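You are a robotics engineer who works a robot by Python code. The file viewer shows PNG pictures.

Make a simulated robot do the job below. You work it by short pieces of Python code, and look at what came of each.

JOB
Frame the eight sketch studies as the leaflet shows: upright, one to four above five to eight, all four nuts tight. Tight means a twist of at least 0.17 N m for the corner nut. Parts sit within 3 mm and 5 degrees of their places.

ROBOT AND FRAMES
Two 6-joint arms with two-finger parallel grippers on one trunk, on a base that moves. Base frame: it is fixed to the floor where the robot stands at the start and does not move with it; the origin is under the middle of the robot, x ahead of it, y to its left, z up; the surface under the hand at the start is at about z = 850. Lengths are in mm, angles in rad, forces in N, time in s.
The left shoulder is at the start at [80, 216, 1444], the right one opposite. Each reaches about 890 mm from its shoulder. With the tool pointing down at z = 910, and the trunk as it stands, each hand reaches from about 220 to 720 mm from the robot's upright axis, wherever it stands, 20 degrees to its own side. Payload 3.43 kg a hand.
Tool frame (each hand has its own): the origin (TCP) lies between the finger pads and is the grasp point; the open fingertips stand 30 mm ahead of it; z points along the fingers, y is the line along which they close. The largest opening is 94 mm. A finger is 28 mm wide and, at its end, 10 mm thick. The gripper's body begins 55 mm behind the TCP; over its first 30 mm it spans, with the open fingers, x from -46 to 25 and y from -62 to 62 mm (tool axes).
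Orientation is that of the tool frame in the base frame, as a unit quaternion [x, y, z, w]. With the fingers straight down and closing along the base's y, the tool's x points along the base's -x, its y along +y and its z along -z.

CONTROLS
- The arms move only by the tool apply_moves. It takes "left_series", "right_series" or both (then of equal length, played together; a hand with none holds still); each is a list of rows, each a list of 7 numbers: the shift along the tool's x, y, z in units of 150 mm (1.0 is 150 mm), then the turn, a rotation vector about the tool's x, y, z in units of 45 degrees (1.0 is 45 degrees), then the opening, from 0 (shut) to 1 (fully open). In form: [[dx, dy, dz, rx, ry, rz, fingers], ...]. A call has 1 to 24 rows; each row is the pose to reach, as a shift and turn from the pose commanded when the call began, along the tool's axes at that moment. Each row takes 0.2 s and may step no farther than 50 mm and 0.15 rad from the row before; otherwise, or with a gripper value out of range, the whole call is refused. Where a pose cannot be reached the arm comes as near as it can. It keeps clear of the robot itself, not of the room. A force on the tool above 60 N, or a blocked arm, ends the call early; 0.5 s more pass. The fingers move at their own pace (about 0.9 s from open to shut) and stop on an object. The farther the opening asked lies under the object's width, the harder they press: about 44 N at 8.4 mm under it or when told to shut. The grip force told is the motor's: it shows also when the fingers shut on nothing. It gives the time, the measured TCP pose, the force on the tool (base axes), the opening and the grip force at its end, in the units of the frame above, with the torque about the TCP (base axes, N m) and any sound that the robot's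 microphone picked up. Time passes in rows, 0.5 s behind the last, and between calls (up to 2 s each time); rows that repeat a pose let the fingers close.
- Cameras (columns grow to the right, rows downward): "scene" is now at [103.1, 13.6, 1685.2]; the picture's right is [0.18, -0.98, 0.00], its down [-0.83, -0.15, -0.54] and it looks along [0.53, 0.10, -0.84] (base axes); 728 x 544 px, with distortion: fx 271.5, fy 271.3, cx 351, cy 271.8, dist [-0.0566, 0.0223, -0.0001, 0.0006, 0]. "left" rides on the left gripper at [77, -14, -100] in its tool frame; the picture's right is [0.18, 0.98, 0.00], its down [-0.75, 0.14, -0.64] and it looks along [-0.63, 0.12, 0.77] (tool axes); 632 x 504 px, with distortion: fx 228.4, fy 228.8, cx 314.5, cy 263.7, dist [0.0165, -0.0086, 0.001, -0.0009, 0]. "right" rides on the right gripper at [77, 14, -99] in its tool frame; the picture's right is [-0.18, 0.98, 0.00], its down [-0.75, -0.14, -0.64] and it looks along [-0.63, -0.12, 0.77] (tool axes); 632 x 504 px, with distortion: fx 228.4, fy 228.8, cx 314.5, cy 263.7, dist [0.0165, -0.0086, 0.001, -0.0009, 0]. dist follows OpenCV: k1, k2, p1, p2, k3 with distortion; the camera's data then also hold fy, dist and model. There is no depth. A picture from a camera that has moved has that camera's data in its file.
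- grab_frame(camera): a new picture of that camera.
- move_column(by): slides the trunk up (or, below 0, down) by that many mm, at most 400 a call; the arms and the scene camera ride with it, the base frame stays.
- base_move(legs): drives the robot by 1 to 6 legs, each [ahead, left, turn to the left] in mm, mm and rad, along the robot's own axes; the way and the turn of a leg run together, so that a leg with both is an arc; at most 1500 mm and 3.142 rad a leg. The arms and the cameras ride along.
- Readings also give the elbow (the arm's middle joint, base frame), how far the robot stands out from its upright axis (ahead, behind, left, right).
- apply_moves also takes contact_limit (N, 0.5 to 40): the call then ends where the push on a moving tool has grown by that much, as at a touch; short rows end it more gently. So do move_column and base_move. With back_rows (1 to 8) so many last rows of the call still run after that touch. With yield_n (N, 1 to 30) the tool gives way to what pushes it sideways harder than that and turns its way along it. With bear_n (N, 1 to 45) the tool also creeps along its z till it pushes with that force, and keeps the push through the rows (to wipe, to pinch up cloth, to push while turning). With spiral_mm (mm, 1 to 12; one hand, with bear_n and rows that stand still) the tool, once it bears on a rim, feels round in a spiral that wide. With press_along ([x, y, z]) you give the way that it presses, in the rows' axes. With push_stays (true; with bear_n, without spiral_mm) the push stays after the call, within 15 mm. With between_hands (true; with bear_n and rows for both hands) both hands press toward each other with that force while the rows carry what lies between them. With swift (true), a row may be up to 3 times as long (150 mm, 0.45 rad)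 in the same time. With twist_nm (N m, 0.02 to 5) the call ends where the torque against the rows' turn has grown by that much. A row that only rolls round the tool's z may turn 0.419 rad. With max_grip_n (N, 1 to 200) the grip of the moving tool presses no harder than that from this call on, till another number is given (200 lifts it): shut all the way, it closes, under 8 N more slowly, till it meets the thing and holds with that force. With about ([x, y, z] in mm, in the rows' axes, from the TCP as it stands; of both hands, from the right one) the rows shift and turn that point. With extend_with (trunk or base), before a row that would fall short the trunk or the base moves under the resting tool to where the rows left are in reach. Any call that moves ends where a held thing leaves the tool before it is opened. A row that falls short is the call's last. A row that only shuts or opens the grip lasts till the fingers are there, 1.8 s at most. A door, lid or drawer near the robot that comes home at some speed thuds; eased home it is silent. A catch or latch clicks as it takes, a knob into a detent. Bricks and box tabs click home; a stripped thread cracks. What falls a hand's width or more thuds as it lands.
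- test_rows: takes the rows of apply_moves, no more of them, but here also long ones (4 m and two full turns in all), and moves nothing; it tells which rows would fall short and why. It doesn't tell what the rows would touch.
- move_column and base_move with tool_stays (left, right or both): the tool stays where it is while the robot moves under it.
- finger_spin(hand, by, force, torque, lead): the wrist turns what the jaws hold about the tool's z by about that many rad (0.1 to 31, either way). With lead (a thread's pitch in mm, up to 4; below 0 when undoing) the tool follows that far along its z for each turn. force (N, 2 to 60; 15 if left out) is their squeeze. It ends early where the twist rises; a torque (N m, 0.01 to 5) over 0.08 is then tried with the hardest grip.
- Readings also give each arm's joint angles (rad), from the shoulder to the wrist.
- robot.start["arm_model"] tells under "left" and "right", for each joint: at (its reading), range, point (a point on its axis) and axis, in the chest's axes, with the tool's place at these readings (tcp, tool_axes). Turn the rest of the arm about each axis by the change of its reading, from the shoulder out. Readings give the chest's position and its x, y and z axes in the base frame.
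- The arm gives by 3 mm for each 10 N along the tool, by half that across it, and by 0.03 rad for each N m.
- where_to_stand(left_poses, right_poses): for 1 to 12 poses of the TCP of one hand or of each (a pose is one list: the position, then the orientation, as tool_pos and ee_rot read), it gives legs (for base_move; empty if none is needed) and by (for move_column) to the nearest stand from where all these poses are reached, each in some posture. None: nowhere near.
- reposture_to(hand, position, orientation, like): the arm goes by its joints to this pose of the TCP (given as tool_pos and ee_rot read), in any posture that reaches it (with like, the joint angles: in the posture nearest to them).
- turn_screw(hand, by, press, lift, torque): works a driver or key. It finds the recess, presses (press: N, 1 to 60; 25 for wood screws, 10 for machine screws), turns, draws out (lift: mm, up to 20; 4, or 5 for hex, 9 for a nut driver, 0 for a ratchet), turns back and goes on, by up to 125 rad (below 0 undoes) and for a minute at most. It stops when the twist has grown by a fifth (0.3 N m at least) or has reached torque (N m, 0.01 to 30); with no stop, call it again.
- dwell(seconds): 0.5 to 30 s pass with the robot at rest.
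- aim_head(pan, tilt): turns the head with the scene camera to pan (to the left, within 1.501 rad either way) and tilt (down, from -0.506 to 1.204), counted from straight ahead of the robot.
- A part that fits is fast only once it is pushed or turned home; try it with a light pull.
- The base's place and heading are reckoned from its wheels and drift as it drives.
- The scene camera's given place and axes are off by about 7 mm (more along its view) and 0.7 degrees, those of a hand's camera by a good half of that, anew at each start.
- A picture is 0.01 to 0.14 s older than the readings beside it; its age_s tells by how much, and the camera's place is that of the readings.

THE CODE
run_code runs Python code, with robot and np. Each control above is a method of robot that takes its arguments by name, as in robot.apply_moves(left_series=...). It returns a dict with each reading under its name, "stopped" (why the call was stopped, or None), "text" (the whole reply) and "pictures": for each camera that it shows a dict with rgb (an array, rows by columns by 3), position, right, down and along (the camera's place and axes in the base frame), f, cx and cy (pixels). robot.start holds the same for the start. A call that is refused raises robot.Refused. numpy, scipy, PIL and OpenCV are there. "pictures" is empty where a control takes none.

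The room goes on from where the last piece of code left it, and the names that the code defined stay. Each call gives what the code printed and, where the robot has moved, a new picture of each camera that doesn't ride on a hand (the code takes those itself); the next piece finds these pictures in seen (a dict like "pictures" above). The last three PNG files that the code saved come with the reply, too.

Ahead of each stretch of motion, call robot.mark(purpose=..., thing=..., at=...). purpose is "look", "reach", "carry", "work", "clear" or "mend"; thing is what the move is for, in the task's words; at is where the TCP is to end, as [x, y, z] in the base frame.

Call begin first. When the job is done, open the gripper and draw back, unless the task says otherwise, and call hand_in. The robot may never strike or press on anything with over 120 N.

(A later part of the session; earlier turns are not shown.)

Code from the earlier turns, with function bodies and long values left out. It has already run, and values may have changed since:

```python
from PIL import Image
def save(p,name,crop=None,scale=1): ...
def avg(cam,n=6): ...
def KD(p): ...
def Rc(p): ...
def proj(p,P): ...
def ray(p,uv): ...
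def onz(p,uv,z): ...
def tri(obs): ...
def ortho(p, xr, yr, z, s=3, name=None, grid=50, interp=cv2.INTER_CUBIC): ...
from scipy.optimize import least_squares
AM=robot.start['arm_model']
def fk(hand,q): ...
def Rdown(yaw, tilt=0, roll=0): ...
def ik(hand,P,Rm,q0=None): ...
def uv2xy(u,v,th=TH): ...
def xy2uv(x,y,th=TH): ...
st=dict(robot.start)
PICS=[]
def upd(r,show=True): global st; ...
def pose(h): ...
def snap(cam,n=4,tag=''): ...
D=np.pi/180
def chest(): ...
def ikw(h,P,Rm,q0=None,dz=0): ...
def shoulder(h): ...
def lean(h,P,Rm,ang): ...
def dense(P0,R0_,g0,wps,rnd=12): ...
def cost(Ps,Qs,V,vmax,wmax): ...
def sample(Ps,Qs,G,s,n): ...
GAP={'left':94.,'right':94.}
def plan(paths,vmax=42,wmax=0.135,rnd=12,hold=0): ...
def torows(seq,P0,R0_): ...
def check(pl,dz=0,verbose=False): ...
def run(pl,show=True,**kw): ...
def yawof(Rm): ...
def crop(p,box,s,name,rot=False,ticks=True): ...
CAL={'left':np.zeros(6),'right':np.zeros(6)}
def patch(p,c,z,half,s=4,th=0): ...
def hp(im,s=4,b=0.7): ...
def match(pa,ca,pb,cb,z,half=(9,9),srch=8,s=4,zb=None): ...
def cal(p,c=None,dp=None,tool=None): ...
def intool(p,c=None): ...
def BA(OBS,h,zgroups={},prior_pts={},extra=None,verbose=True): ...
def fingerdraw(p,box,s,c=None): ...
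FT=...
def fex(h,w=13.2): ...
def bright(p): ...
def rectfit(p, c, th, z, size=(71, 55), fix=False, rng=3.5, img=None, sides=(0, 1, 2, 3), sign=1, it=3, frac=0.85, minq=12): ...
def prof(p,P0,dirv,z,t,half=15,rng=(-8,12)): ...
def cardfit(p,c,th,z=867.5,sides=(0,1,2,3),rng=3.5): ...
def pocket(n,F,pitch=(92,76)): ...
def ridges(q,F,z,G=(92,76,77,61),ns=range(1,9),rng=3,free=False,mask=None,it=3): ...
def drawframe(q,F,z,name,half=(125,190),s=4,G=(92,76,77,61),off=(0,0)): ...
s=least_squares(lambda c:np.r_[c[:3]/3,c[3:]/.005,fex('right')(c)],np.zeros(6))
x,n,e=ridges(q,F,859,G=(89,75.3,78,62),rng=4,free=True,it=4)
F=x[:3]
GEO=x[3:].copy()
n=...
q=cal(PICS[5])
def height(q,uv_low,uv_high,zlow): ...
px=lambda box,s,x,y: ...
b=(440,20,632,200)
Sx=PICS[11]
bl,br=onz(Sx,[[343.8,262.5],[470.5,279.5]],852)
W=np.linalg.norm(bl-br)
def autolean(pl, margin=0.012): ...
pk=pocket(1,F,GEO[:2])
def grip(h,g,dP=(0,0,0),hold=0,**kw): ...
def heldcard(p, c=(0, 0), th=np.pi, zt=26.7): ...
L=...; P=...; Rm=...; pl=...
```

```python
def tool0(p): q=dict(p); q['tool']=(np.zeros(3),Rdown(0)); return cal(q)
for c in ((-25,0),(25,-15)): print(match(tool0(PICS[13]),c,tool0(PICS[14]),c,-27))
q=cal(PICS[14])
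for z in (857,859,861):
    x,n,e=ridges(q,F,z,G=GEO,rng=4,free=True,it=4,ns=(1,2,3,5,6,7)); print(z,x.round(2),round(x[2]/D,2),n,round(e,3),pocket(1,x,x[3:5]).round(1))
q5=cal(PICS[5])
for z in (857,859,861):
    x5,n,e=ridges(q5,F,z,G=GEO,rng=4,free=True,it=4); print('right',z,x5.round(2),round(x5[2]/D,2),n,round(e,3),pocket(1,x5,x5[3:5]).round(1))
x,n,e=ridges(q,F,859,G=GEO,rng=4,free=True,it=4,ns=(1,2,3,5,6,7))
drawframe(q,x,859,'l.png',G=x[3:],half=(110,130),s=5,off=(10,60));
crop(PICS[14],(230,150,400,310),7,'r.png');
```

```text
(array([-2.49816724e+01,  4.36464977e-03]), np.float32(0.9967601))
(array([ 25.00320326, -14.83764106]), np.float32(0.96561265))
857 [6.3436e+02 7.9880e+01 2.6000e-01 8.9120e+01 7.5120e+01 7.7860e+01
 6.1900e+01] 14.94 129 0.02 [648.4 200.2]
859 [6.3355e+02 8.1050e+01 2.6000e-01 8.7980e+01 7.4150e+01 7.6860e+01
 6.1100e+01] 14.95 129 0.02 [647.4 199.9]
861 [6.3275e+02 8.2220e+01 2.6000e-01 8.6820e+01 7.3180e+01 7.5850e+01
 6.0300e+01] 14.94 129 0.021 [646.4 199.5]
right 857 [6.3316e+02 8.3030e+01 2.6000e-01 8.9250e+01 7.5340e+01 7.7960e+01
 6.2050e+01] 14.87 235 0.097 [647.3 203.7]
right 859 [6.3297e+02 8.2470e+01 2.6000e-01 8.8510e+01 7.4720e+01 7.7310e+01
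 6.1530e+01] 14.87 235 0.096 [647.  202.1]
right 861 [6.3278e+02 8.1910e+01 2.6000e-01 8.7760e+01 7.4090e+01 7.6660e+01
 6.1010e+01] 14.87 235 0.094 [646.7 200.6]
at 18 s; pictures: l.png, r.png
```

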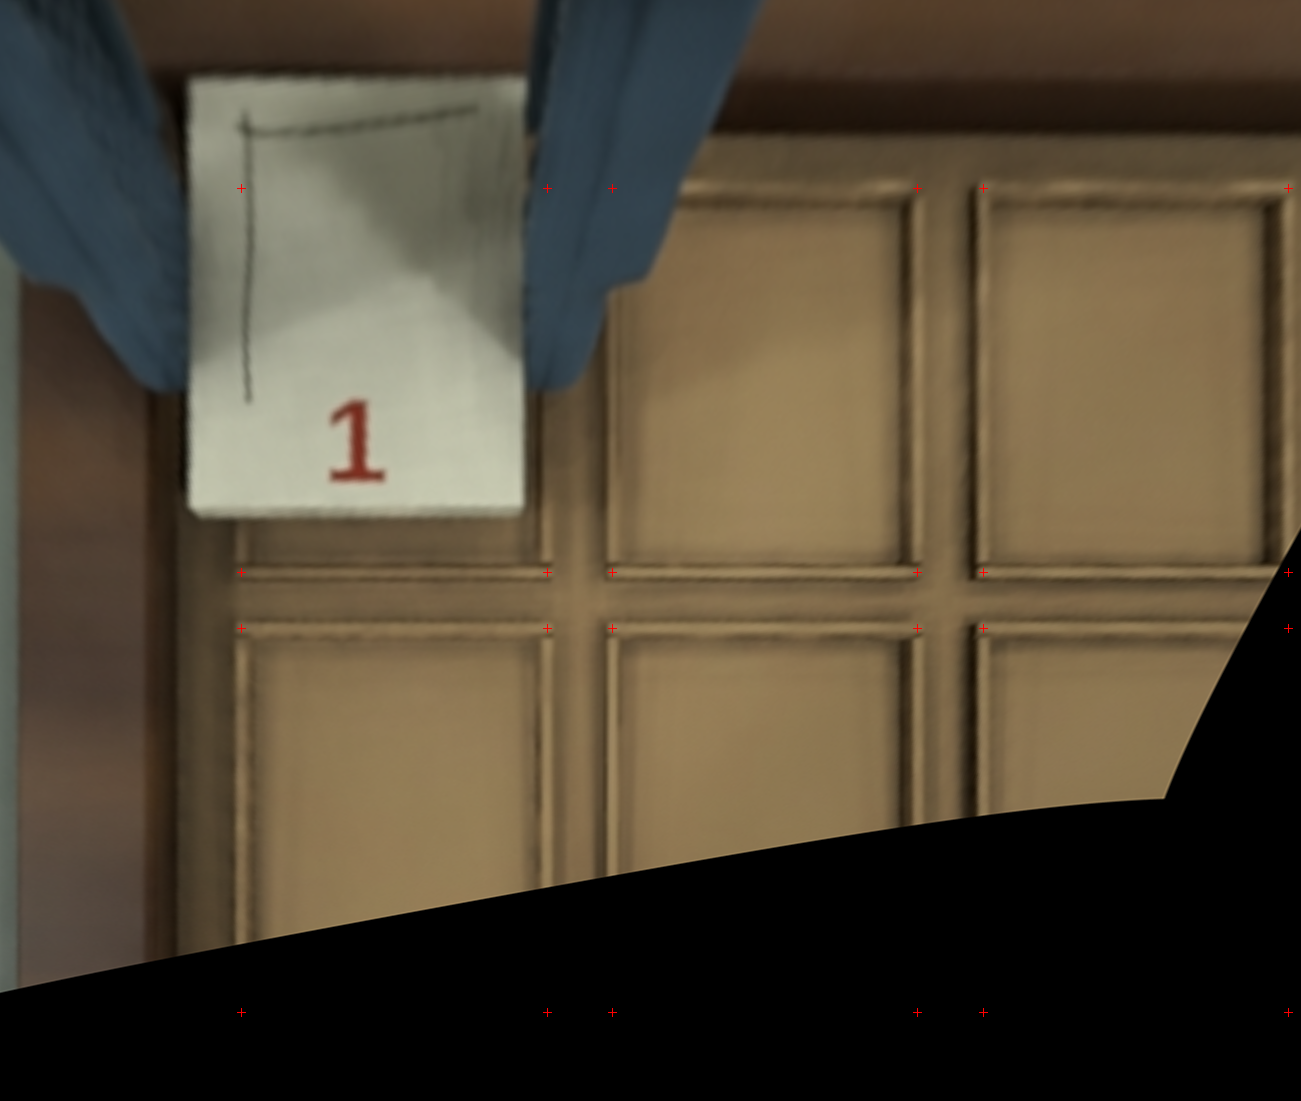

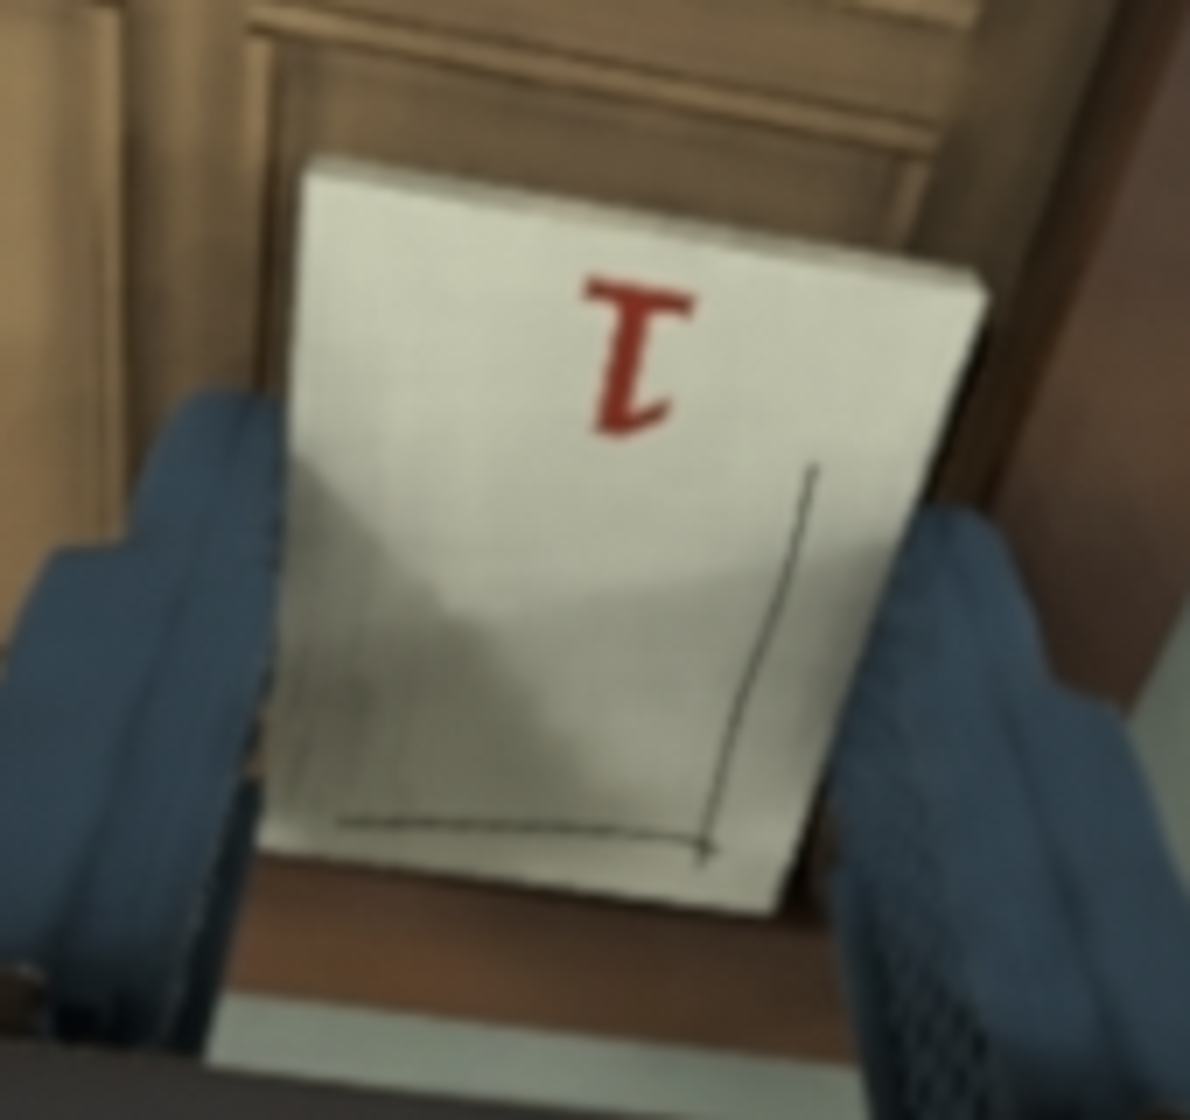

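```python
def onplane(p,uv,n,d):
    r=ray(p,uv); n=np.array(n,float); t=(d-p['position']@n)/(r@n); return p['position']+r*t[:,None]
b=(180,185,450,310); qt=intool(PICS[9])
for nm,xy in dict(tip_in=(398,104),tip_top=(350,90),tip_out=(320,103),step_in=(270,203),step_out=(215,207),base=(50,490)).items():
    print(nm,(onplane(qt,px(b,5,*xy),(1,0,0),13.4)[0]+[0,35,0]).round(1))
for nm,xy in dict(tip_in=(947,197),tip_top=(985,197),tip_out=(1015,220),step_in=(1057,322),step_out=(1105,340),base=(1245,622)).items():
    print(nm,(onplane(qt,px(b,5,*xy),(1,0,0),13.4)[0]-[0,35,0]).round(1))
```

```text
tip_in [13.4 -0.2 30.4]
tip_top [13.4 -6.3 32. ]
tip_out [13.4 -8.9 27.5]
step_in [13.4 -8.6  4.1]
step_out [ 13.4 -13.5   1.9]
base [ 13.4 -13.2 -39. ]
tip_in [13.4 -0.  29.3]
tip_top [13.4  5.5 30.9]
tip_out [13.4  8.4 26. ]
step_in [13.4  8.   3.9]
step_out [13.4 13.   1.7]
base [ 13.4  13.3 -38. ]
at 18 s; pictures: none, as the robot has not moved
```

```python
x,n,e=ridges(cal(PICS[14]),F,858.3,G=GEO,rng=3,free=True,it=3,ns=(1,2,3,5,6,7))
HC=np.array([0.78,0.13,-27.14])
def rot2(t): return np.array([[np.cos(t),-np.sin(t)],[np.sin(t),np.cos(t)]])
pk=pocket(1,x,x[3:5]); tp=np.r_[pk-rot2(x[2])@HC[:2],893.3]; print(tp)
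pl=plan({'left':[((tp[0],tp[1],906),Rdown(x[2]),52.5,.25),(tp,Rdown(x[2]),52.5,.2)]},rnd=2); check(pl)
run(pl,contact_limit=4)
L=snap('left',tag='low p1')
for z in (857,859,861):
    x,n,e=ridges(cal(L),F,z,G=GEO,rng=4,free=True,it=4,ns=(1,2,3,5,6,7)); print(z,x.round(2),round(x[2]/D,2),n,round(e,3),pocket(1,x,x[3:5]).round(1))
crop(L,(230,130,400,310),7,'r.png');
```

```text
[646.98721954 199.66561323 893.3       ]
left 4 rows; max ik err 0.0 at 1 qmin [-0.36  0.25  0.    1.64 -0.   -1.93  0.47] qmax [-0.35  0.26  0.    1.67  0.   -1.89  0.47] maxstep 0.02
left [648.7 199.8 894.3] [-0.131  0.991 -0.001  0.   ] F [0.4, 0.2, 3.2] T [0.07, 0.03, 0.0] gap 55.3 grip 12.7
right [ 691.  -331.7  950.5] [-0.082  0.963  0.021  0.257] F [0.5, 0.2, -0.6] T [0.01, 0.01, 0.0] gap 94.0 grip 0.1
t 19.1 stopped None base [172.3, 66.7, 0.147] chest z 1375.7
pic 15 left low p1
857 [6.3585e+02 7.9830e+01 2.6000e-01 8.9330e+01 7.5470e+01 7.8010e+01
 6.2170e+01] 15.03 117 0.016 [649.6 200.7]
859 [6.3495e+02 8.1080e+01 2.6000e-01 8.8050e+01 7.4370e+01 7.6890e+01
 6.1250e+01] 15.03 117 0.015 [648.5 200.2]
861 [6.3406e+02 8.2330e+01 2.6000e-01 8.6740e+01 7.3280e+01 7.5740e+01
 6.0370e+01] 15.02 117 0.017 [647.5 199.7]
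at 19 s; pictures: scene, r.png
```

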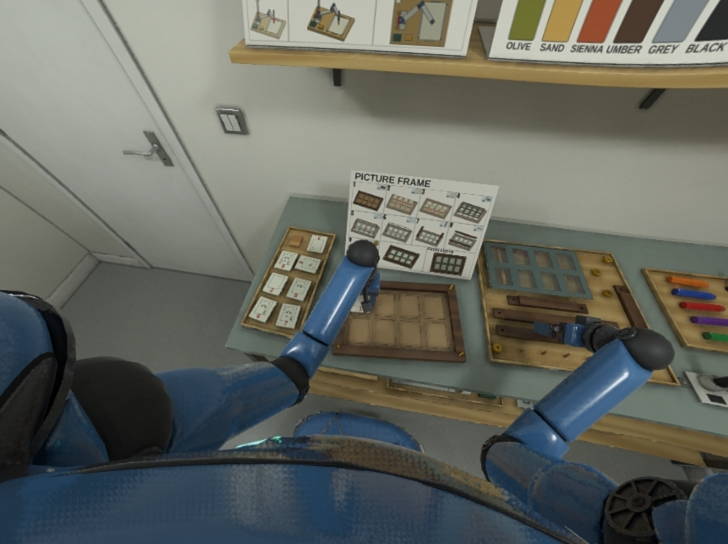

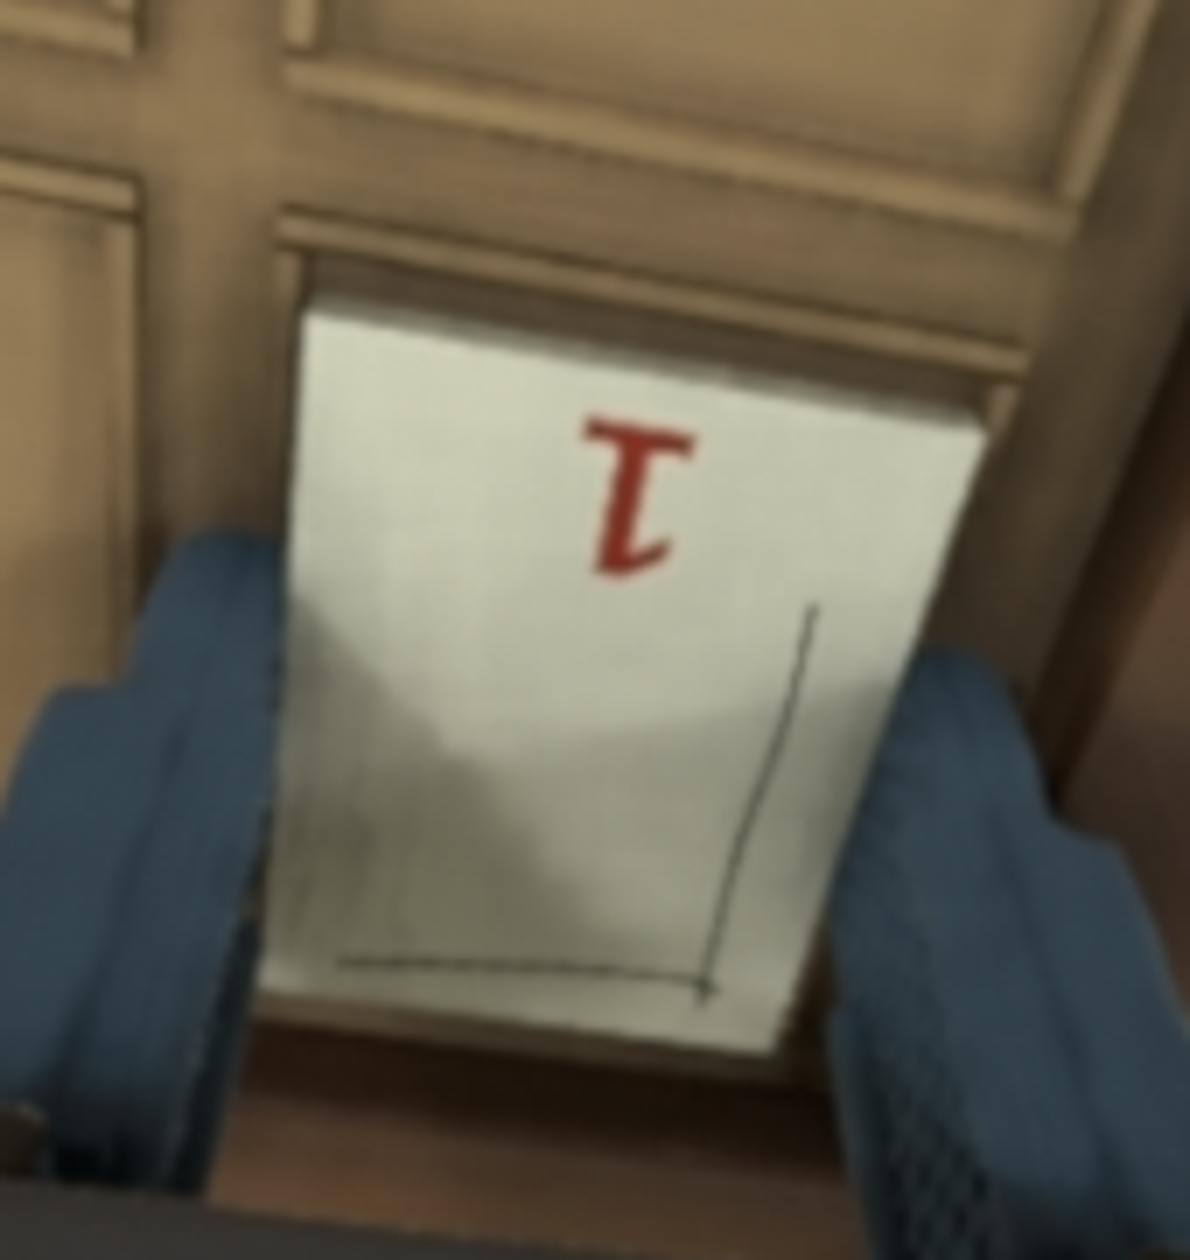

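```python
x15,_,_=ridges(cal(PICS[15]),F,860,G=GEO,rng=4,free=True,it=4,ns=(1,2,3,5,6,7))
Fc=x15[:3]
ims=[]
for i in (4,5,14,15):
    q=cal(PICS[i]); ims.append(drawframe(q,Fc,860,None,G=x15[3:],half=(75,65),s=5.5,off=(45,125)))
Image.fromarray(np.vstack([np.hstack(ims[:2]),np.hstack(ims[2:])])).save('l.png')
for i in (4,5,14,15): print(i,cal(PICS[i])['position'].round(1))
print(x15.round(2))
```

```text
4 [ 525.9  470.3 1099.9]
5 [ 610.1   15.8 1097.3]
14 [ 572.1  171.  1011.8]
15 [574.2 166.2 994.7]
[6.345e+02 8.171e+01 2.600e-01 8.740e+01 7.382e+01 7.632e+01 6.082e+01]
at 19 s; pictures: l.png
```

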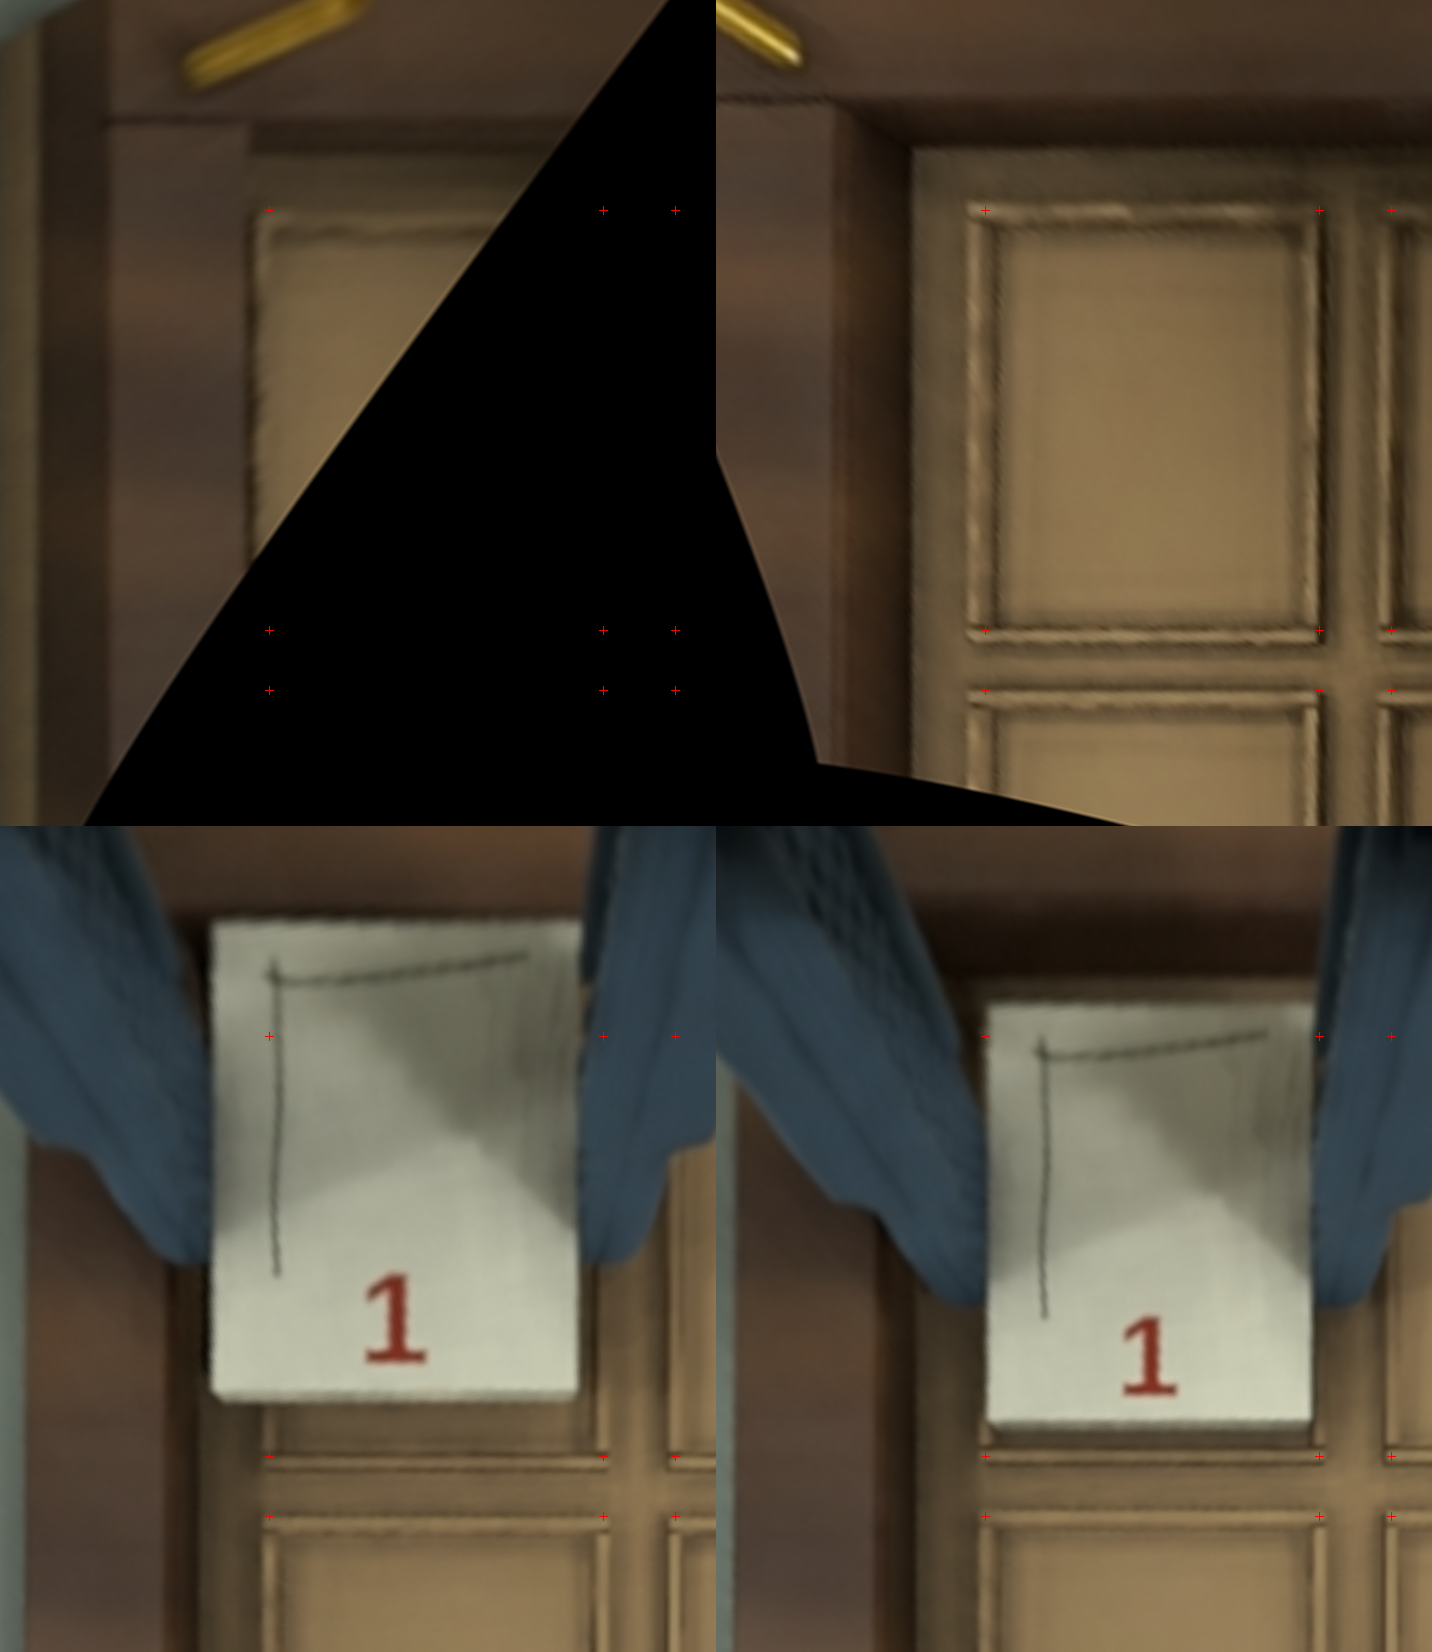

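```python
r=upd(robot.dwell(seconds=0.5)); print(r['text'])
L=snap('left',tag='low p1 b')
x,n,e=ridges(cal(L),F,859.3,G=GEO,rng=4,free=True,it=4,ns=(1,2,3,5,6,7)); print(x.round(2),round(x[2]/D,2),n,round(e,3),pocket(1,x,x[3:5]).round(1))
for c in ((-25,0),(25,-15)): print(match(tool0(PICS[13]),c,tool0(L),c,-27))
```

```text
left [648.7 199.8 894.2] [-0.131  0.991  0.     0.   ] F [-0.4, -0.3, 3.4] T [0.07, 0.03, 0.0] gap 55.3 grip 12.5
right [ 691.  -331.7  950.3] [-0.082  0.963  0.021  0.256] F [0.6, 0.6, 0.7] T [-0.02, 0.02, 0.03] gap 94.0 grip 0.2
t 19.6 stopped None base [172.3, 66.7, 0.147] chest z 1375.7
time: 19.6
left_tool_pos: [648.7, 199.8, 894.2]
left_ee_rot: [-0.131, 0.991, 0.0, 0.0]
left_wrist_force: [-0.4, -0.3, 3.4]
left_mean force: [0.26, -0.17, 3.0]
left_ft_torque: [0.07, 0.03, 0.0]
left_finger_gap: 55.3
left_grip_force: 12.5
left_joint angles: [-0.356, 0.253, 0.0, 1.639, 0.0, -1.892, 0.469]
left_elbow: [339.9, 265.0, 1033.5]
right_tool_pos: [691.0, -331.7, 950.3]
right_ee_rot: [-0.082, 0.963, 0.021, 0.256]
right_wrist_force: [0.6, 0.6, 0.7]
right_mean force: [-0.43, 0.15, -0.06]
right_ft_torque: [-0.02, 0.02, 0.03]
right_finger_gap: 94.0
right_grip_force: 0.2
right_joint angles: [0.75, 0.103, 0.0, 1.934, 0.353, -1.641, -0.674]
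right_elbow: [342.9, -178.5, 1021.1]
trunk travel left (down, up): [-705.0, 135.0]
robot x, y, heading: [172.3, 66.7, 0.147]
stands out: [541.0, 335.0, 370.0, 532.0]
chest position: [170.1, 65.3, 1375.7]
chest axes: [[0.989, 0.1482, 0.0001], [-0.1482, 0.989, 0.0001], [0.0, -0.0001, 1.0]]
head pan, tilt: [0.185, 1.002]
stops so far: 1
pic 16 left low p1 b
[6.3477e+02 8.1430e+01 2.6000e-01 8.7820e+01 7.4120e+01 7.6680e+01
 6.1060e+01] 15.02 116 0.027 [648.4 200.2]
(array([-2.49574886e+01,  2.55549233e-03]), np.float32(0.9983805))
(array([ 25.16703495, -15.06404989]), np.float32(0.9451206))
at 20 s; pictures: scene
```

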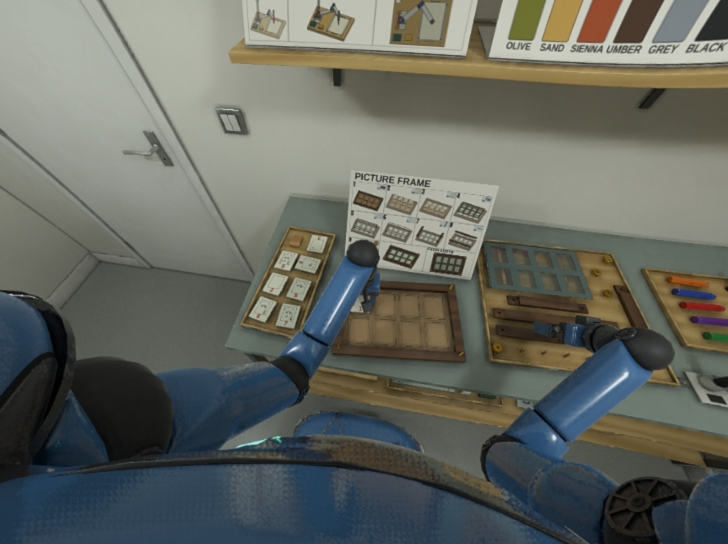

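```python
CARDS={2:(619,476.5,1.2),5:(626.5,398,2.3),7:(534.5,384.3,9.2),6:(527.5,465,-1.5),8:(711.5,484.6,3.1),4:(721,410.2,-88.2),3:(811.3,414.8,187.3)}
for i in (1,4,6,14,15):
    q=cal(PICS[i])
    for n in (7,5,2):
        try:
            r,k=rectfit(q,np.array(CARDS[n][:2])+([-1,-5] if i==1 else 0),CARDS[n][2]*D,867.5,size=(71.8,55.8),rng=4,it=4)
            if sum(k)>50: print(i,n,r[:2].round(1),round(r[2]/D,2),r[3:].round(1),k)
        except Exception as e: pass
q=cal(PICS[1])
for z in (856,859,862,865):
    x,n,e=ridges(q,np.array([631,78,15*D]),z,G=GEO,rng=5,free=True,it=5,ns=(1,2,3,5,6,7)); print(z,x.round(2),round(x[2]/D,2),n,round(e,3),pocket(5,x,x[3:5]).round(1))
    x,n,e=ridges(cal(PICS[14]),F,z,G=GEO,rng=4,free=True,it=4,ns=(1,2,3,5,6,7)); print('   14',x.round(2),round(x[2]/D,2),n,round(e,3),pocket(5,x,x[3:5]).round(1))
ims=[ortho(cal(PICS[i]),(480,760),(340,530),867.5,2.7) for i in (1,4,15)]
Image.fromarray(np.hstack(ims)).save('l.png')
```

```text
1 5 [624.7 394.5] 2.21 [72.6 56.6] [17, 17, 21, 21]
4 5 [625.7 397.8] 2.17 [72.1 56.3] [15, 21, 20, 21]
4 2 [618.5 476.8] 1.22 [72.3 56.1] [21, 21, 21, 21]
6 7 [534.7 389.3] 9.23 [72.2 56.6] [21, 21, 17, 21]
6 5 [627.5 397.4] 2.3 [71.9 56. ] [17, 21, 21, 19]
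6 2 [620.3 476. ] 1.28 [71.7 55.7] [21, 21, 21, 21]
14 5 [626.3 395.7] 2.14 [71.8 56.5] [21, 21, 21, 21]
14 2 [619.1 474.8] 1.13 [71.9 56.5] [21, 15, 20, 21]
15 5 [627.3 396.1] 2.11 [71.8 56.5] [21, 21, 21, 21]
15 2 [620.1 475.1] 1.01 [71.8 56.4] [21, 0, 14, 21]
856 [6.3555e+02 7.4400e+01 2.6000e-01 8.9630e+01 7.5050e+01 7.7960e+01
 6.1700e+01] 14.89 159 0.115 [563.3 171.7]
   14 [6.3476e+02 7.9290e+01 2.6000e-01 8.9700e+01 7.5610e+01 7.8370e+01
 6.2310e+01] 14.95 129 0.025 [562.2 177.3]
859 [6.3281e+02 7.7720e+01 2.6000e-01 8.8540e+01 7.4140e+01 7.6970e+01
 6.0970e+01] 14.89 162 0.129 [561.4 173.8]
   14 [6.3355e+02 8.1050e+01 2.6000e-01 8.7980e+01 7.4150e+01 7.6860e+01
 6.1100e+01] 14.95 129 0.02 [562.4 177.2]
862 [6.3007e+02 8.1050e+01 2.6000e-01 8.7440e+01 7.3220e+01 7.6020e+01
 6.0210e+01] 14.89 162 0.119 [559.6 176. ]
   14 [6.3235e+02 8.2810e+01 2.6000e-01 8.6250e+01 7.2700e+01 7.5350e+01
 5.9900e+01] 14.94 129 0.022 [562.6 177. ]
865 [6.298e+02 7.515e+01 2.600e-01 8.639e+01 7.868e+01 7.514e+01 5.931e+01] 14.88 102 0.16 [557.8 178.1]
   14 [6.3115e+02 8.4570e+01 2.6000e-01 9.3360e+01 7.1270e+01 8.2650e+01
 5.8680e+01] 14.95 121 0.011 [558.5 175.8]
at 20 s; pictures: l.png
```

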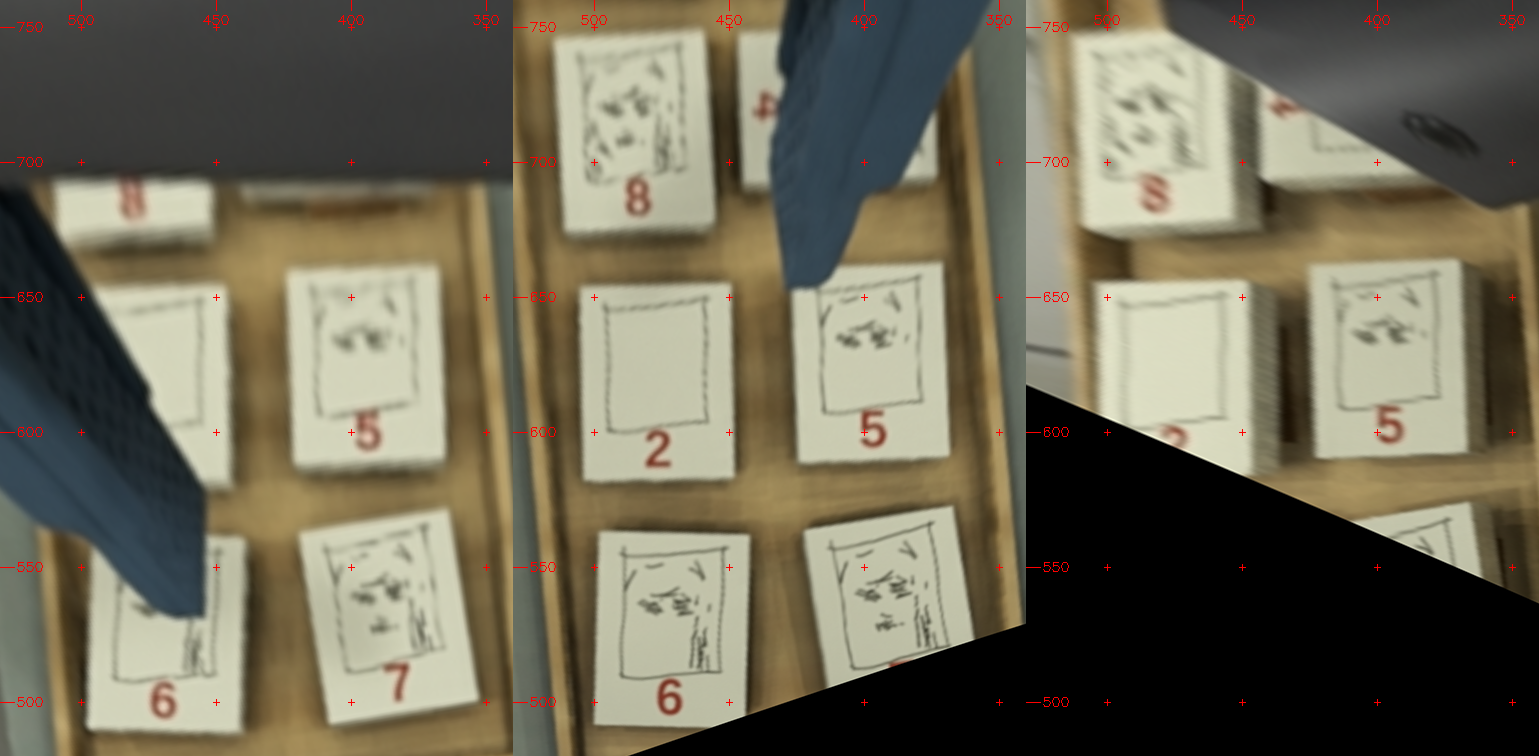

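```python
P,Rm=pose('left'); a=np.array([np.cos(15*D),np.sin(15*D),0])
Q=P-1.9*a
seq=[(P+[0,0,1.3],Rm,52.5),(Q+[0,0,1.3],Rm,52.5),(Q+[0,0,0.7],Rm,52.5),(Q+[0,0,0.7],Rm,61)]
robot.mark(purpose='carry',thing='sketch study 1',at=(Q+[0,0,.7]).tolist())
run({'left':seq})
L=snap('left',tag='rel p1')
print(heldcard(L,zt=31))
crop(L,(230,130,400,310),7,'r.png');
```

```text
left [645.1 196.9 893.6] [-0.131  0.991 -0.001  0.   ] F [-0.4, -0.4, 1.0] T [0.01, 0.0, -0.01] gap 61.1 grip 0.0
right [ 691.2 -331.7  950.4] [-0.082  0.963  0.021  0.256] F [-0.7, -0.8, -0.3] T [-0.02, -0.01, 0.0] gap 94.0 grip 0.0
t 20.6 stopped None base [172.3, 66.7, 0.147] chest z 1375.7
pic 17 left rel p1
(array([  1.95673768,   1.10485936, -31.96669548]), np.float64(-0.0010444932182990213), array([71.90792583, 55.69297448]), [21, 21, 21, 21])
at 21 s; pictures: scene, r.png
```

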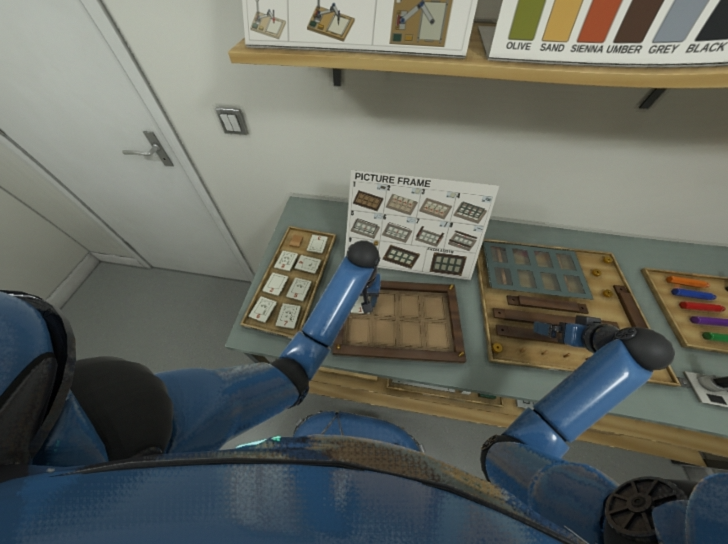

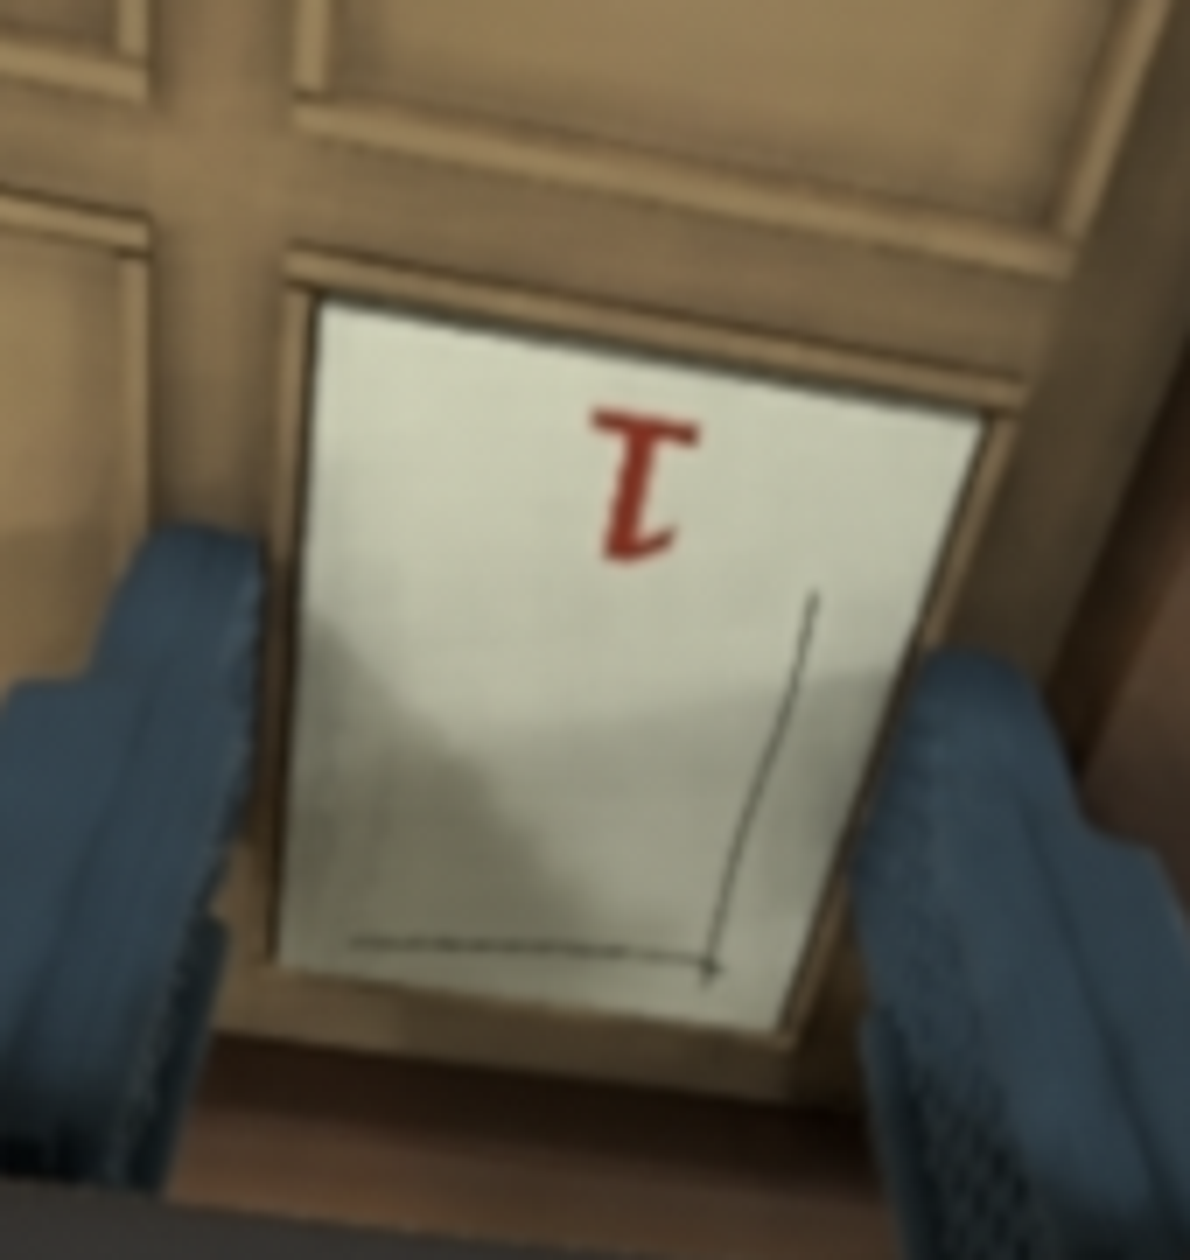

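```python
q=tool0(PICS[17])
for zt in (31,32,33,34,35):
    x,n,e=ridges(q,np.array([-42,-110,0]),-zt,G=(87,73.5,76,60.5),rng=4,free=True,it=4,ns=(2,3,5,6,7)); print(zt,x.round(2),round(x[2]/D,2),n,round(e,3),pocket(1,x,x[3:5]).round(2))
q15=tool0(PICS[15])
for zt in (31,32,33,34,35):
    x,n,e=ridges(q15,np.array([-44,-110,0]),-zt,G=(87,73.5,76,60.5),rng=4,free=True,it=4,ns=(2,3,5,6,7)); print('15',zt,x.round(2),round(x[2]/D,2),n,round(e,3),pocket(1,x,x[3:5]).round(2))
im=patch(q,(-10,-20),-32,(62,70),10); Image.fromarray(im).save('l.png')
```

```text
31 [ -42.59 -106.84   -0.     85.21   71.87   74.44   59.19] -0.05 105 0.025 [0.11 0.93]
32 [ -42.3  -107.55   -0.     85.86   72.41   75.01   59.65] -0.05 105 0.017 [0.73 1.03]
33 [ -42.01 -108.26   -0.     86.52   72.95   75.57   60.09] -0.05 105 0.023 [1.35 1.13]
34 [ -41.72 -108.97   -0.     87.16   73.49   76.15   60.54] -0.05 106 0.081 [1.96 1.23]
35 [ -41.43 -109.68   -0.     87.81   74.04   76.71   60.99] -0.05 106 0.012 [2.58 1.35]
15 31 [ -45.34 -107.75   -0.     85.11   71.88   74.34   59.23] -0.05 105 0.075 [-2.69  0.03]
15 32 [ -45.07 -108.46   -0.     85.77   72.43   74.92   59.68] -0.05 105 0.077 [-2.09  0.14]
15 33 [ -44.8  -109.18   -0.     86.41   72.97   75.48   60.13] -0.05 105 0.077 [-1.5   0.24]
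15 34 [ -44.54 -109.9    -0.     87.06   73.52   76.05   60.59] -0.05 105 0.075 [-0.9   0.34]
15 35 [ -44.27 -110.61   -0.     87.71   74.06   76.61   61.04] -0.06 105 0.08 [-0.3   0.44]
at 21 s; pictures: l.png
```

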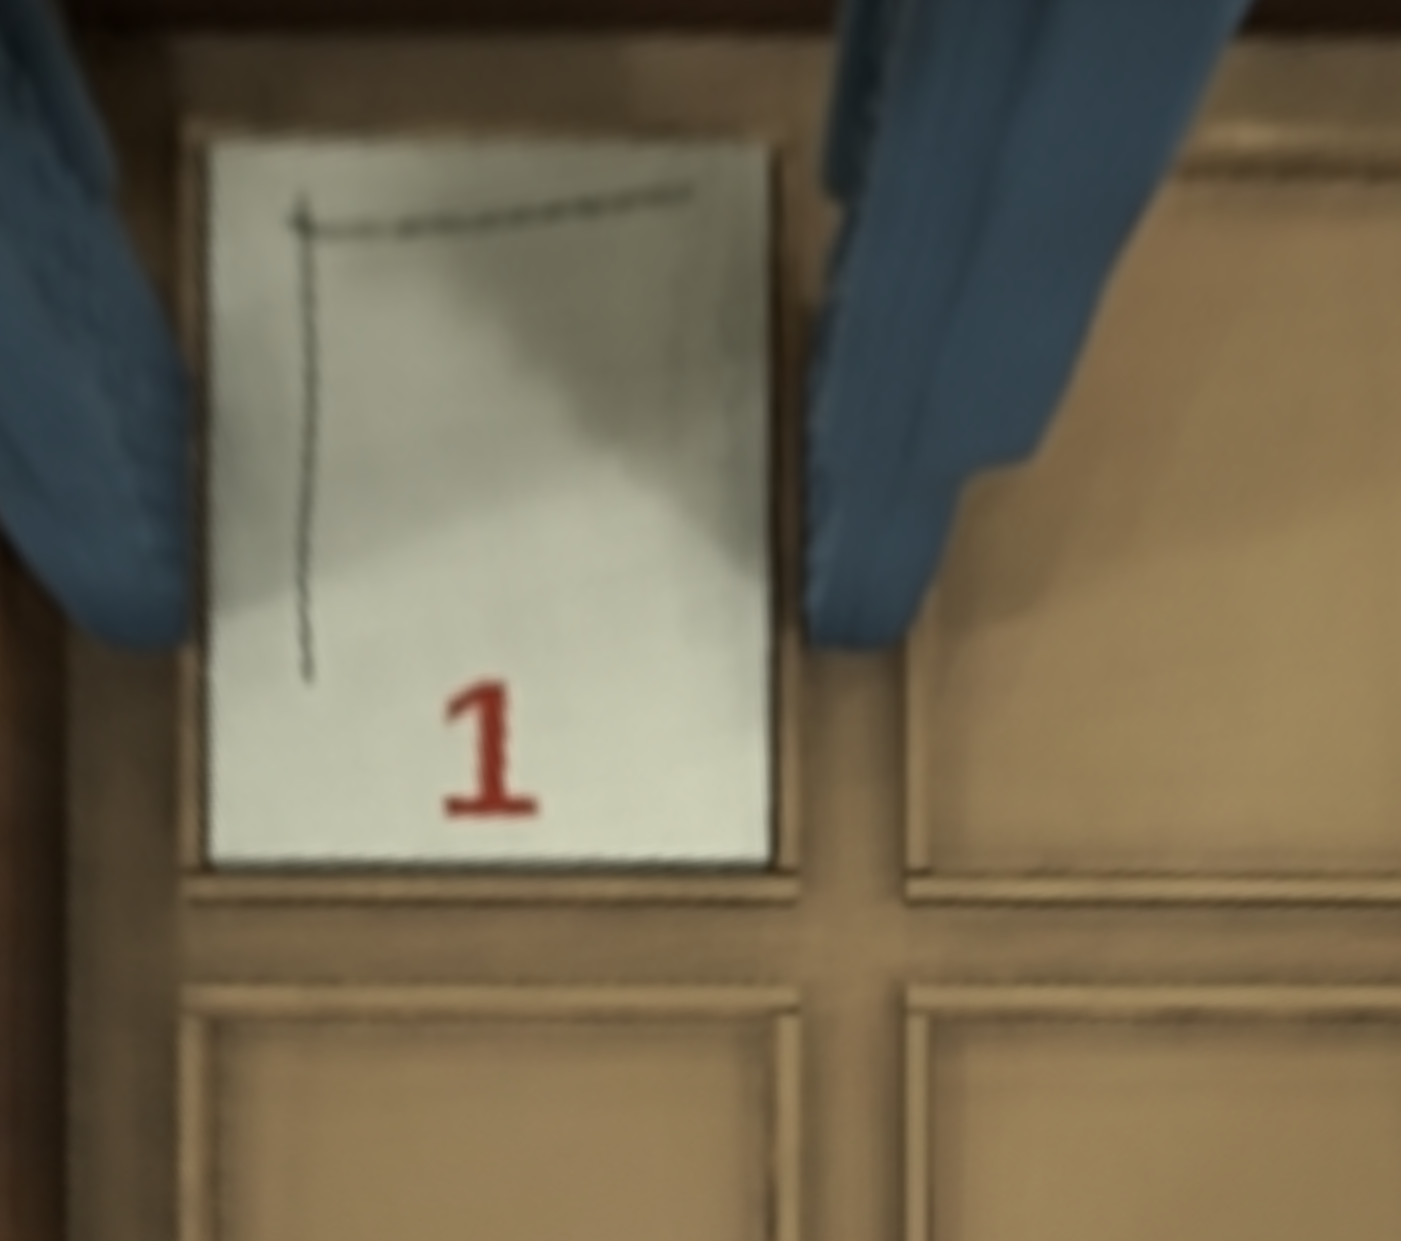

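```python
x,n,e=ridges(tool0(PICS[17]),np.array([-42,-110,0]),-33.6,G=(87,73.5,76,60.5),rng=3,free=True,it=3,ns=(2,3,5,6,7)); GEO=x[3:].copy(); print(GEO)
ims=[ortho(cal(PICS[i]),(470,870),(330,545),862,2.4) for i in (4,6,9)]
Image.fromarray(np.hstack(ims)).save('l.png')
```

```text
[86.88503195 73.29140494 75.91345114 60.37099731]
at 21 s; pictures: l.png
```

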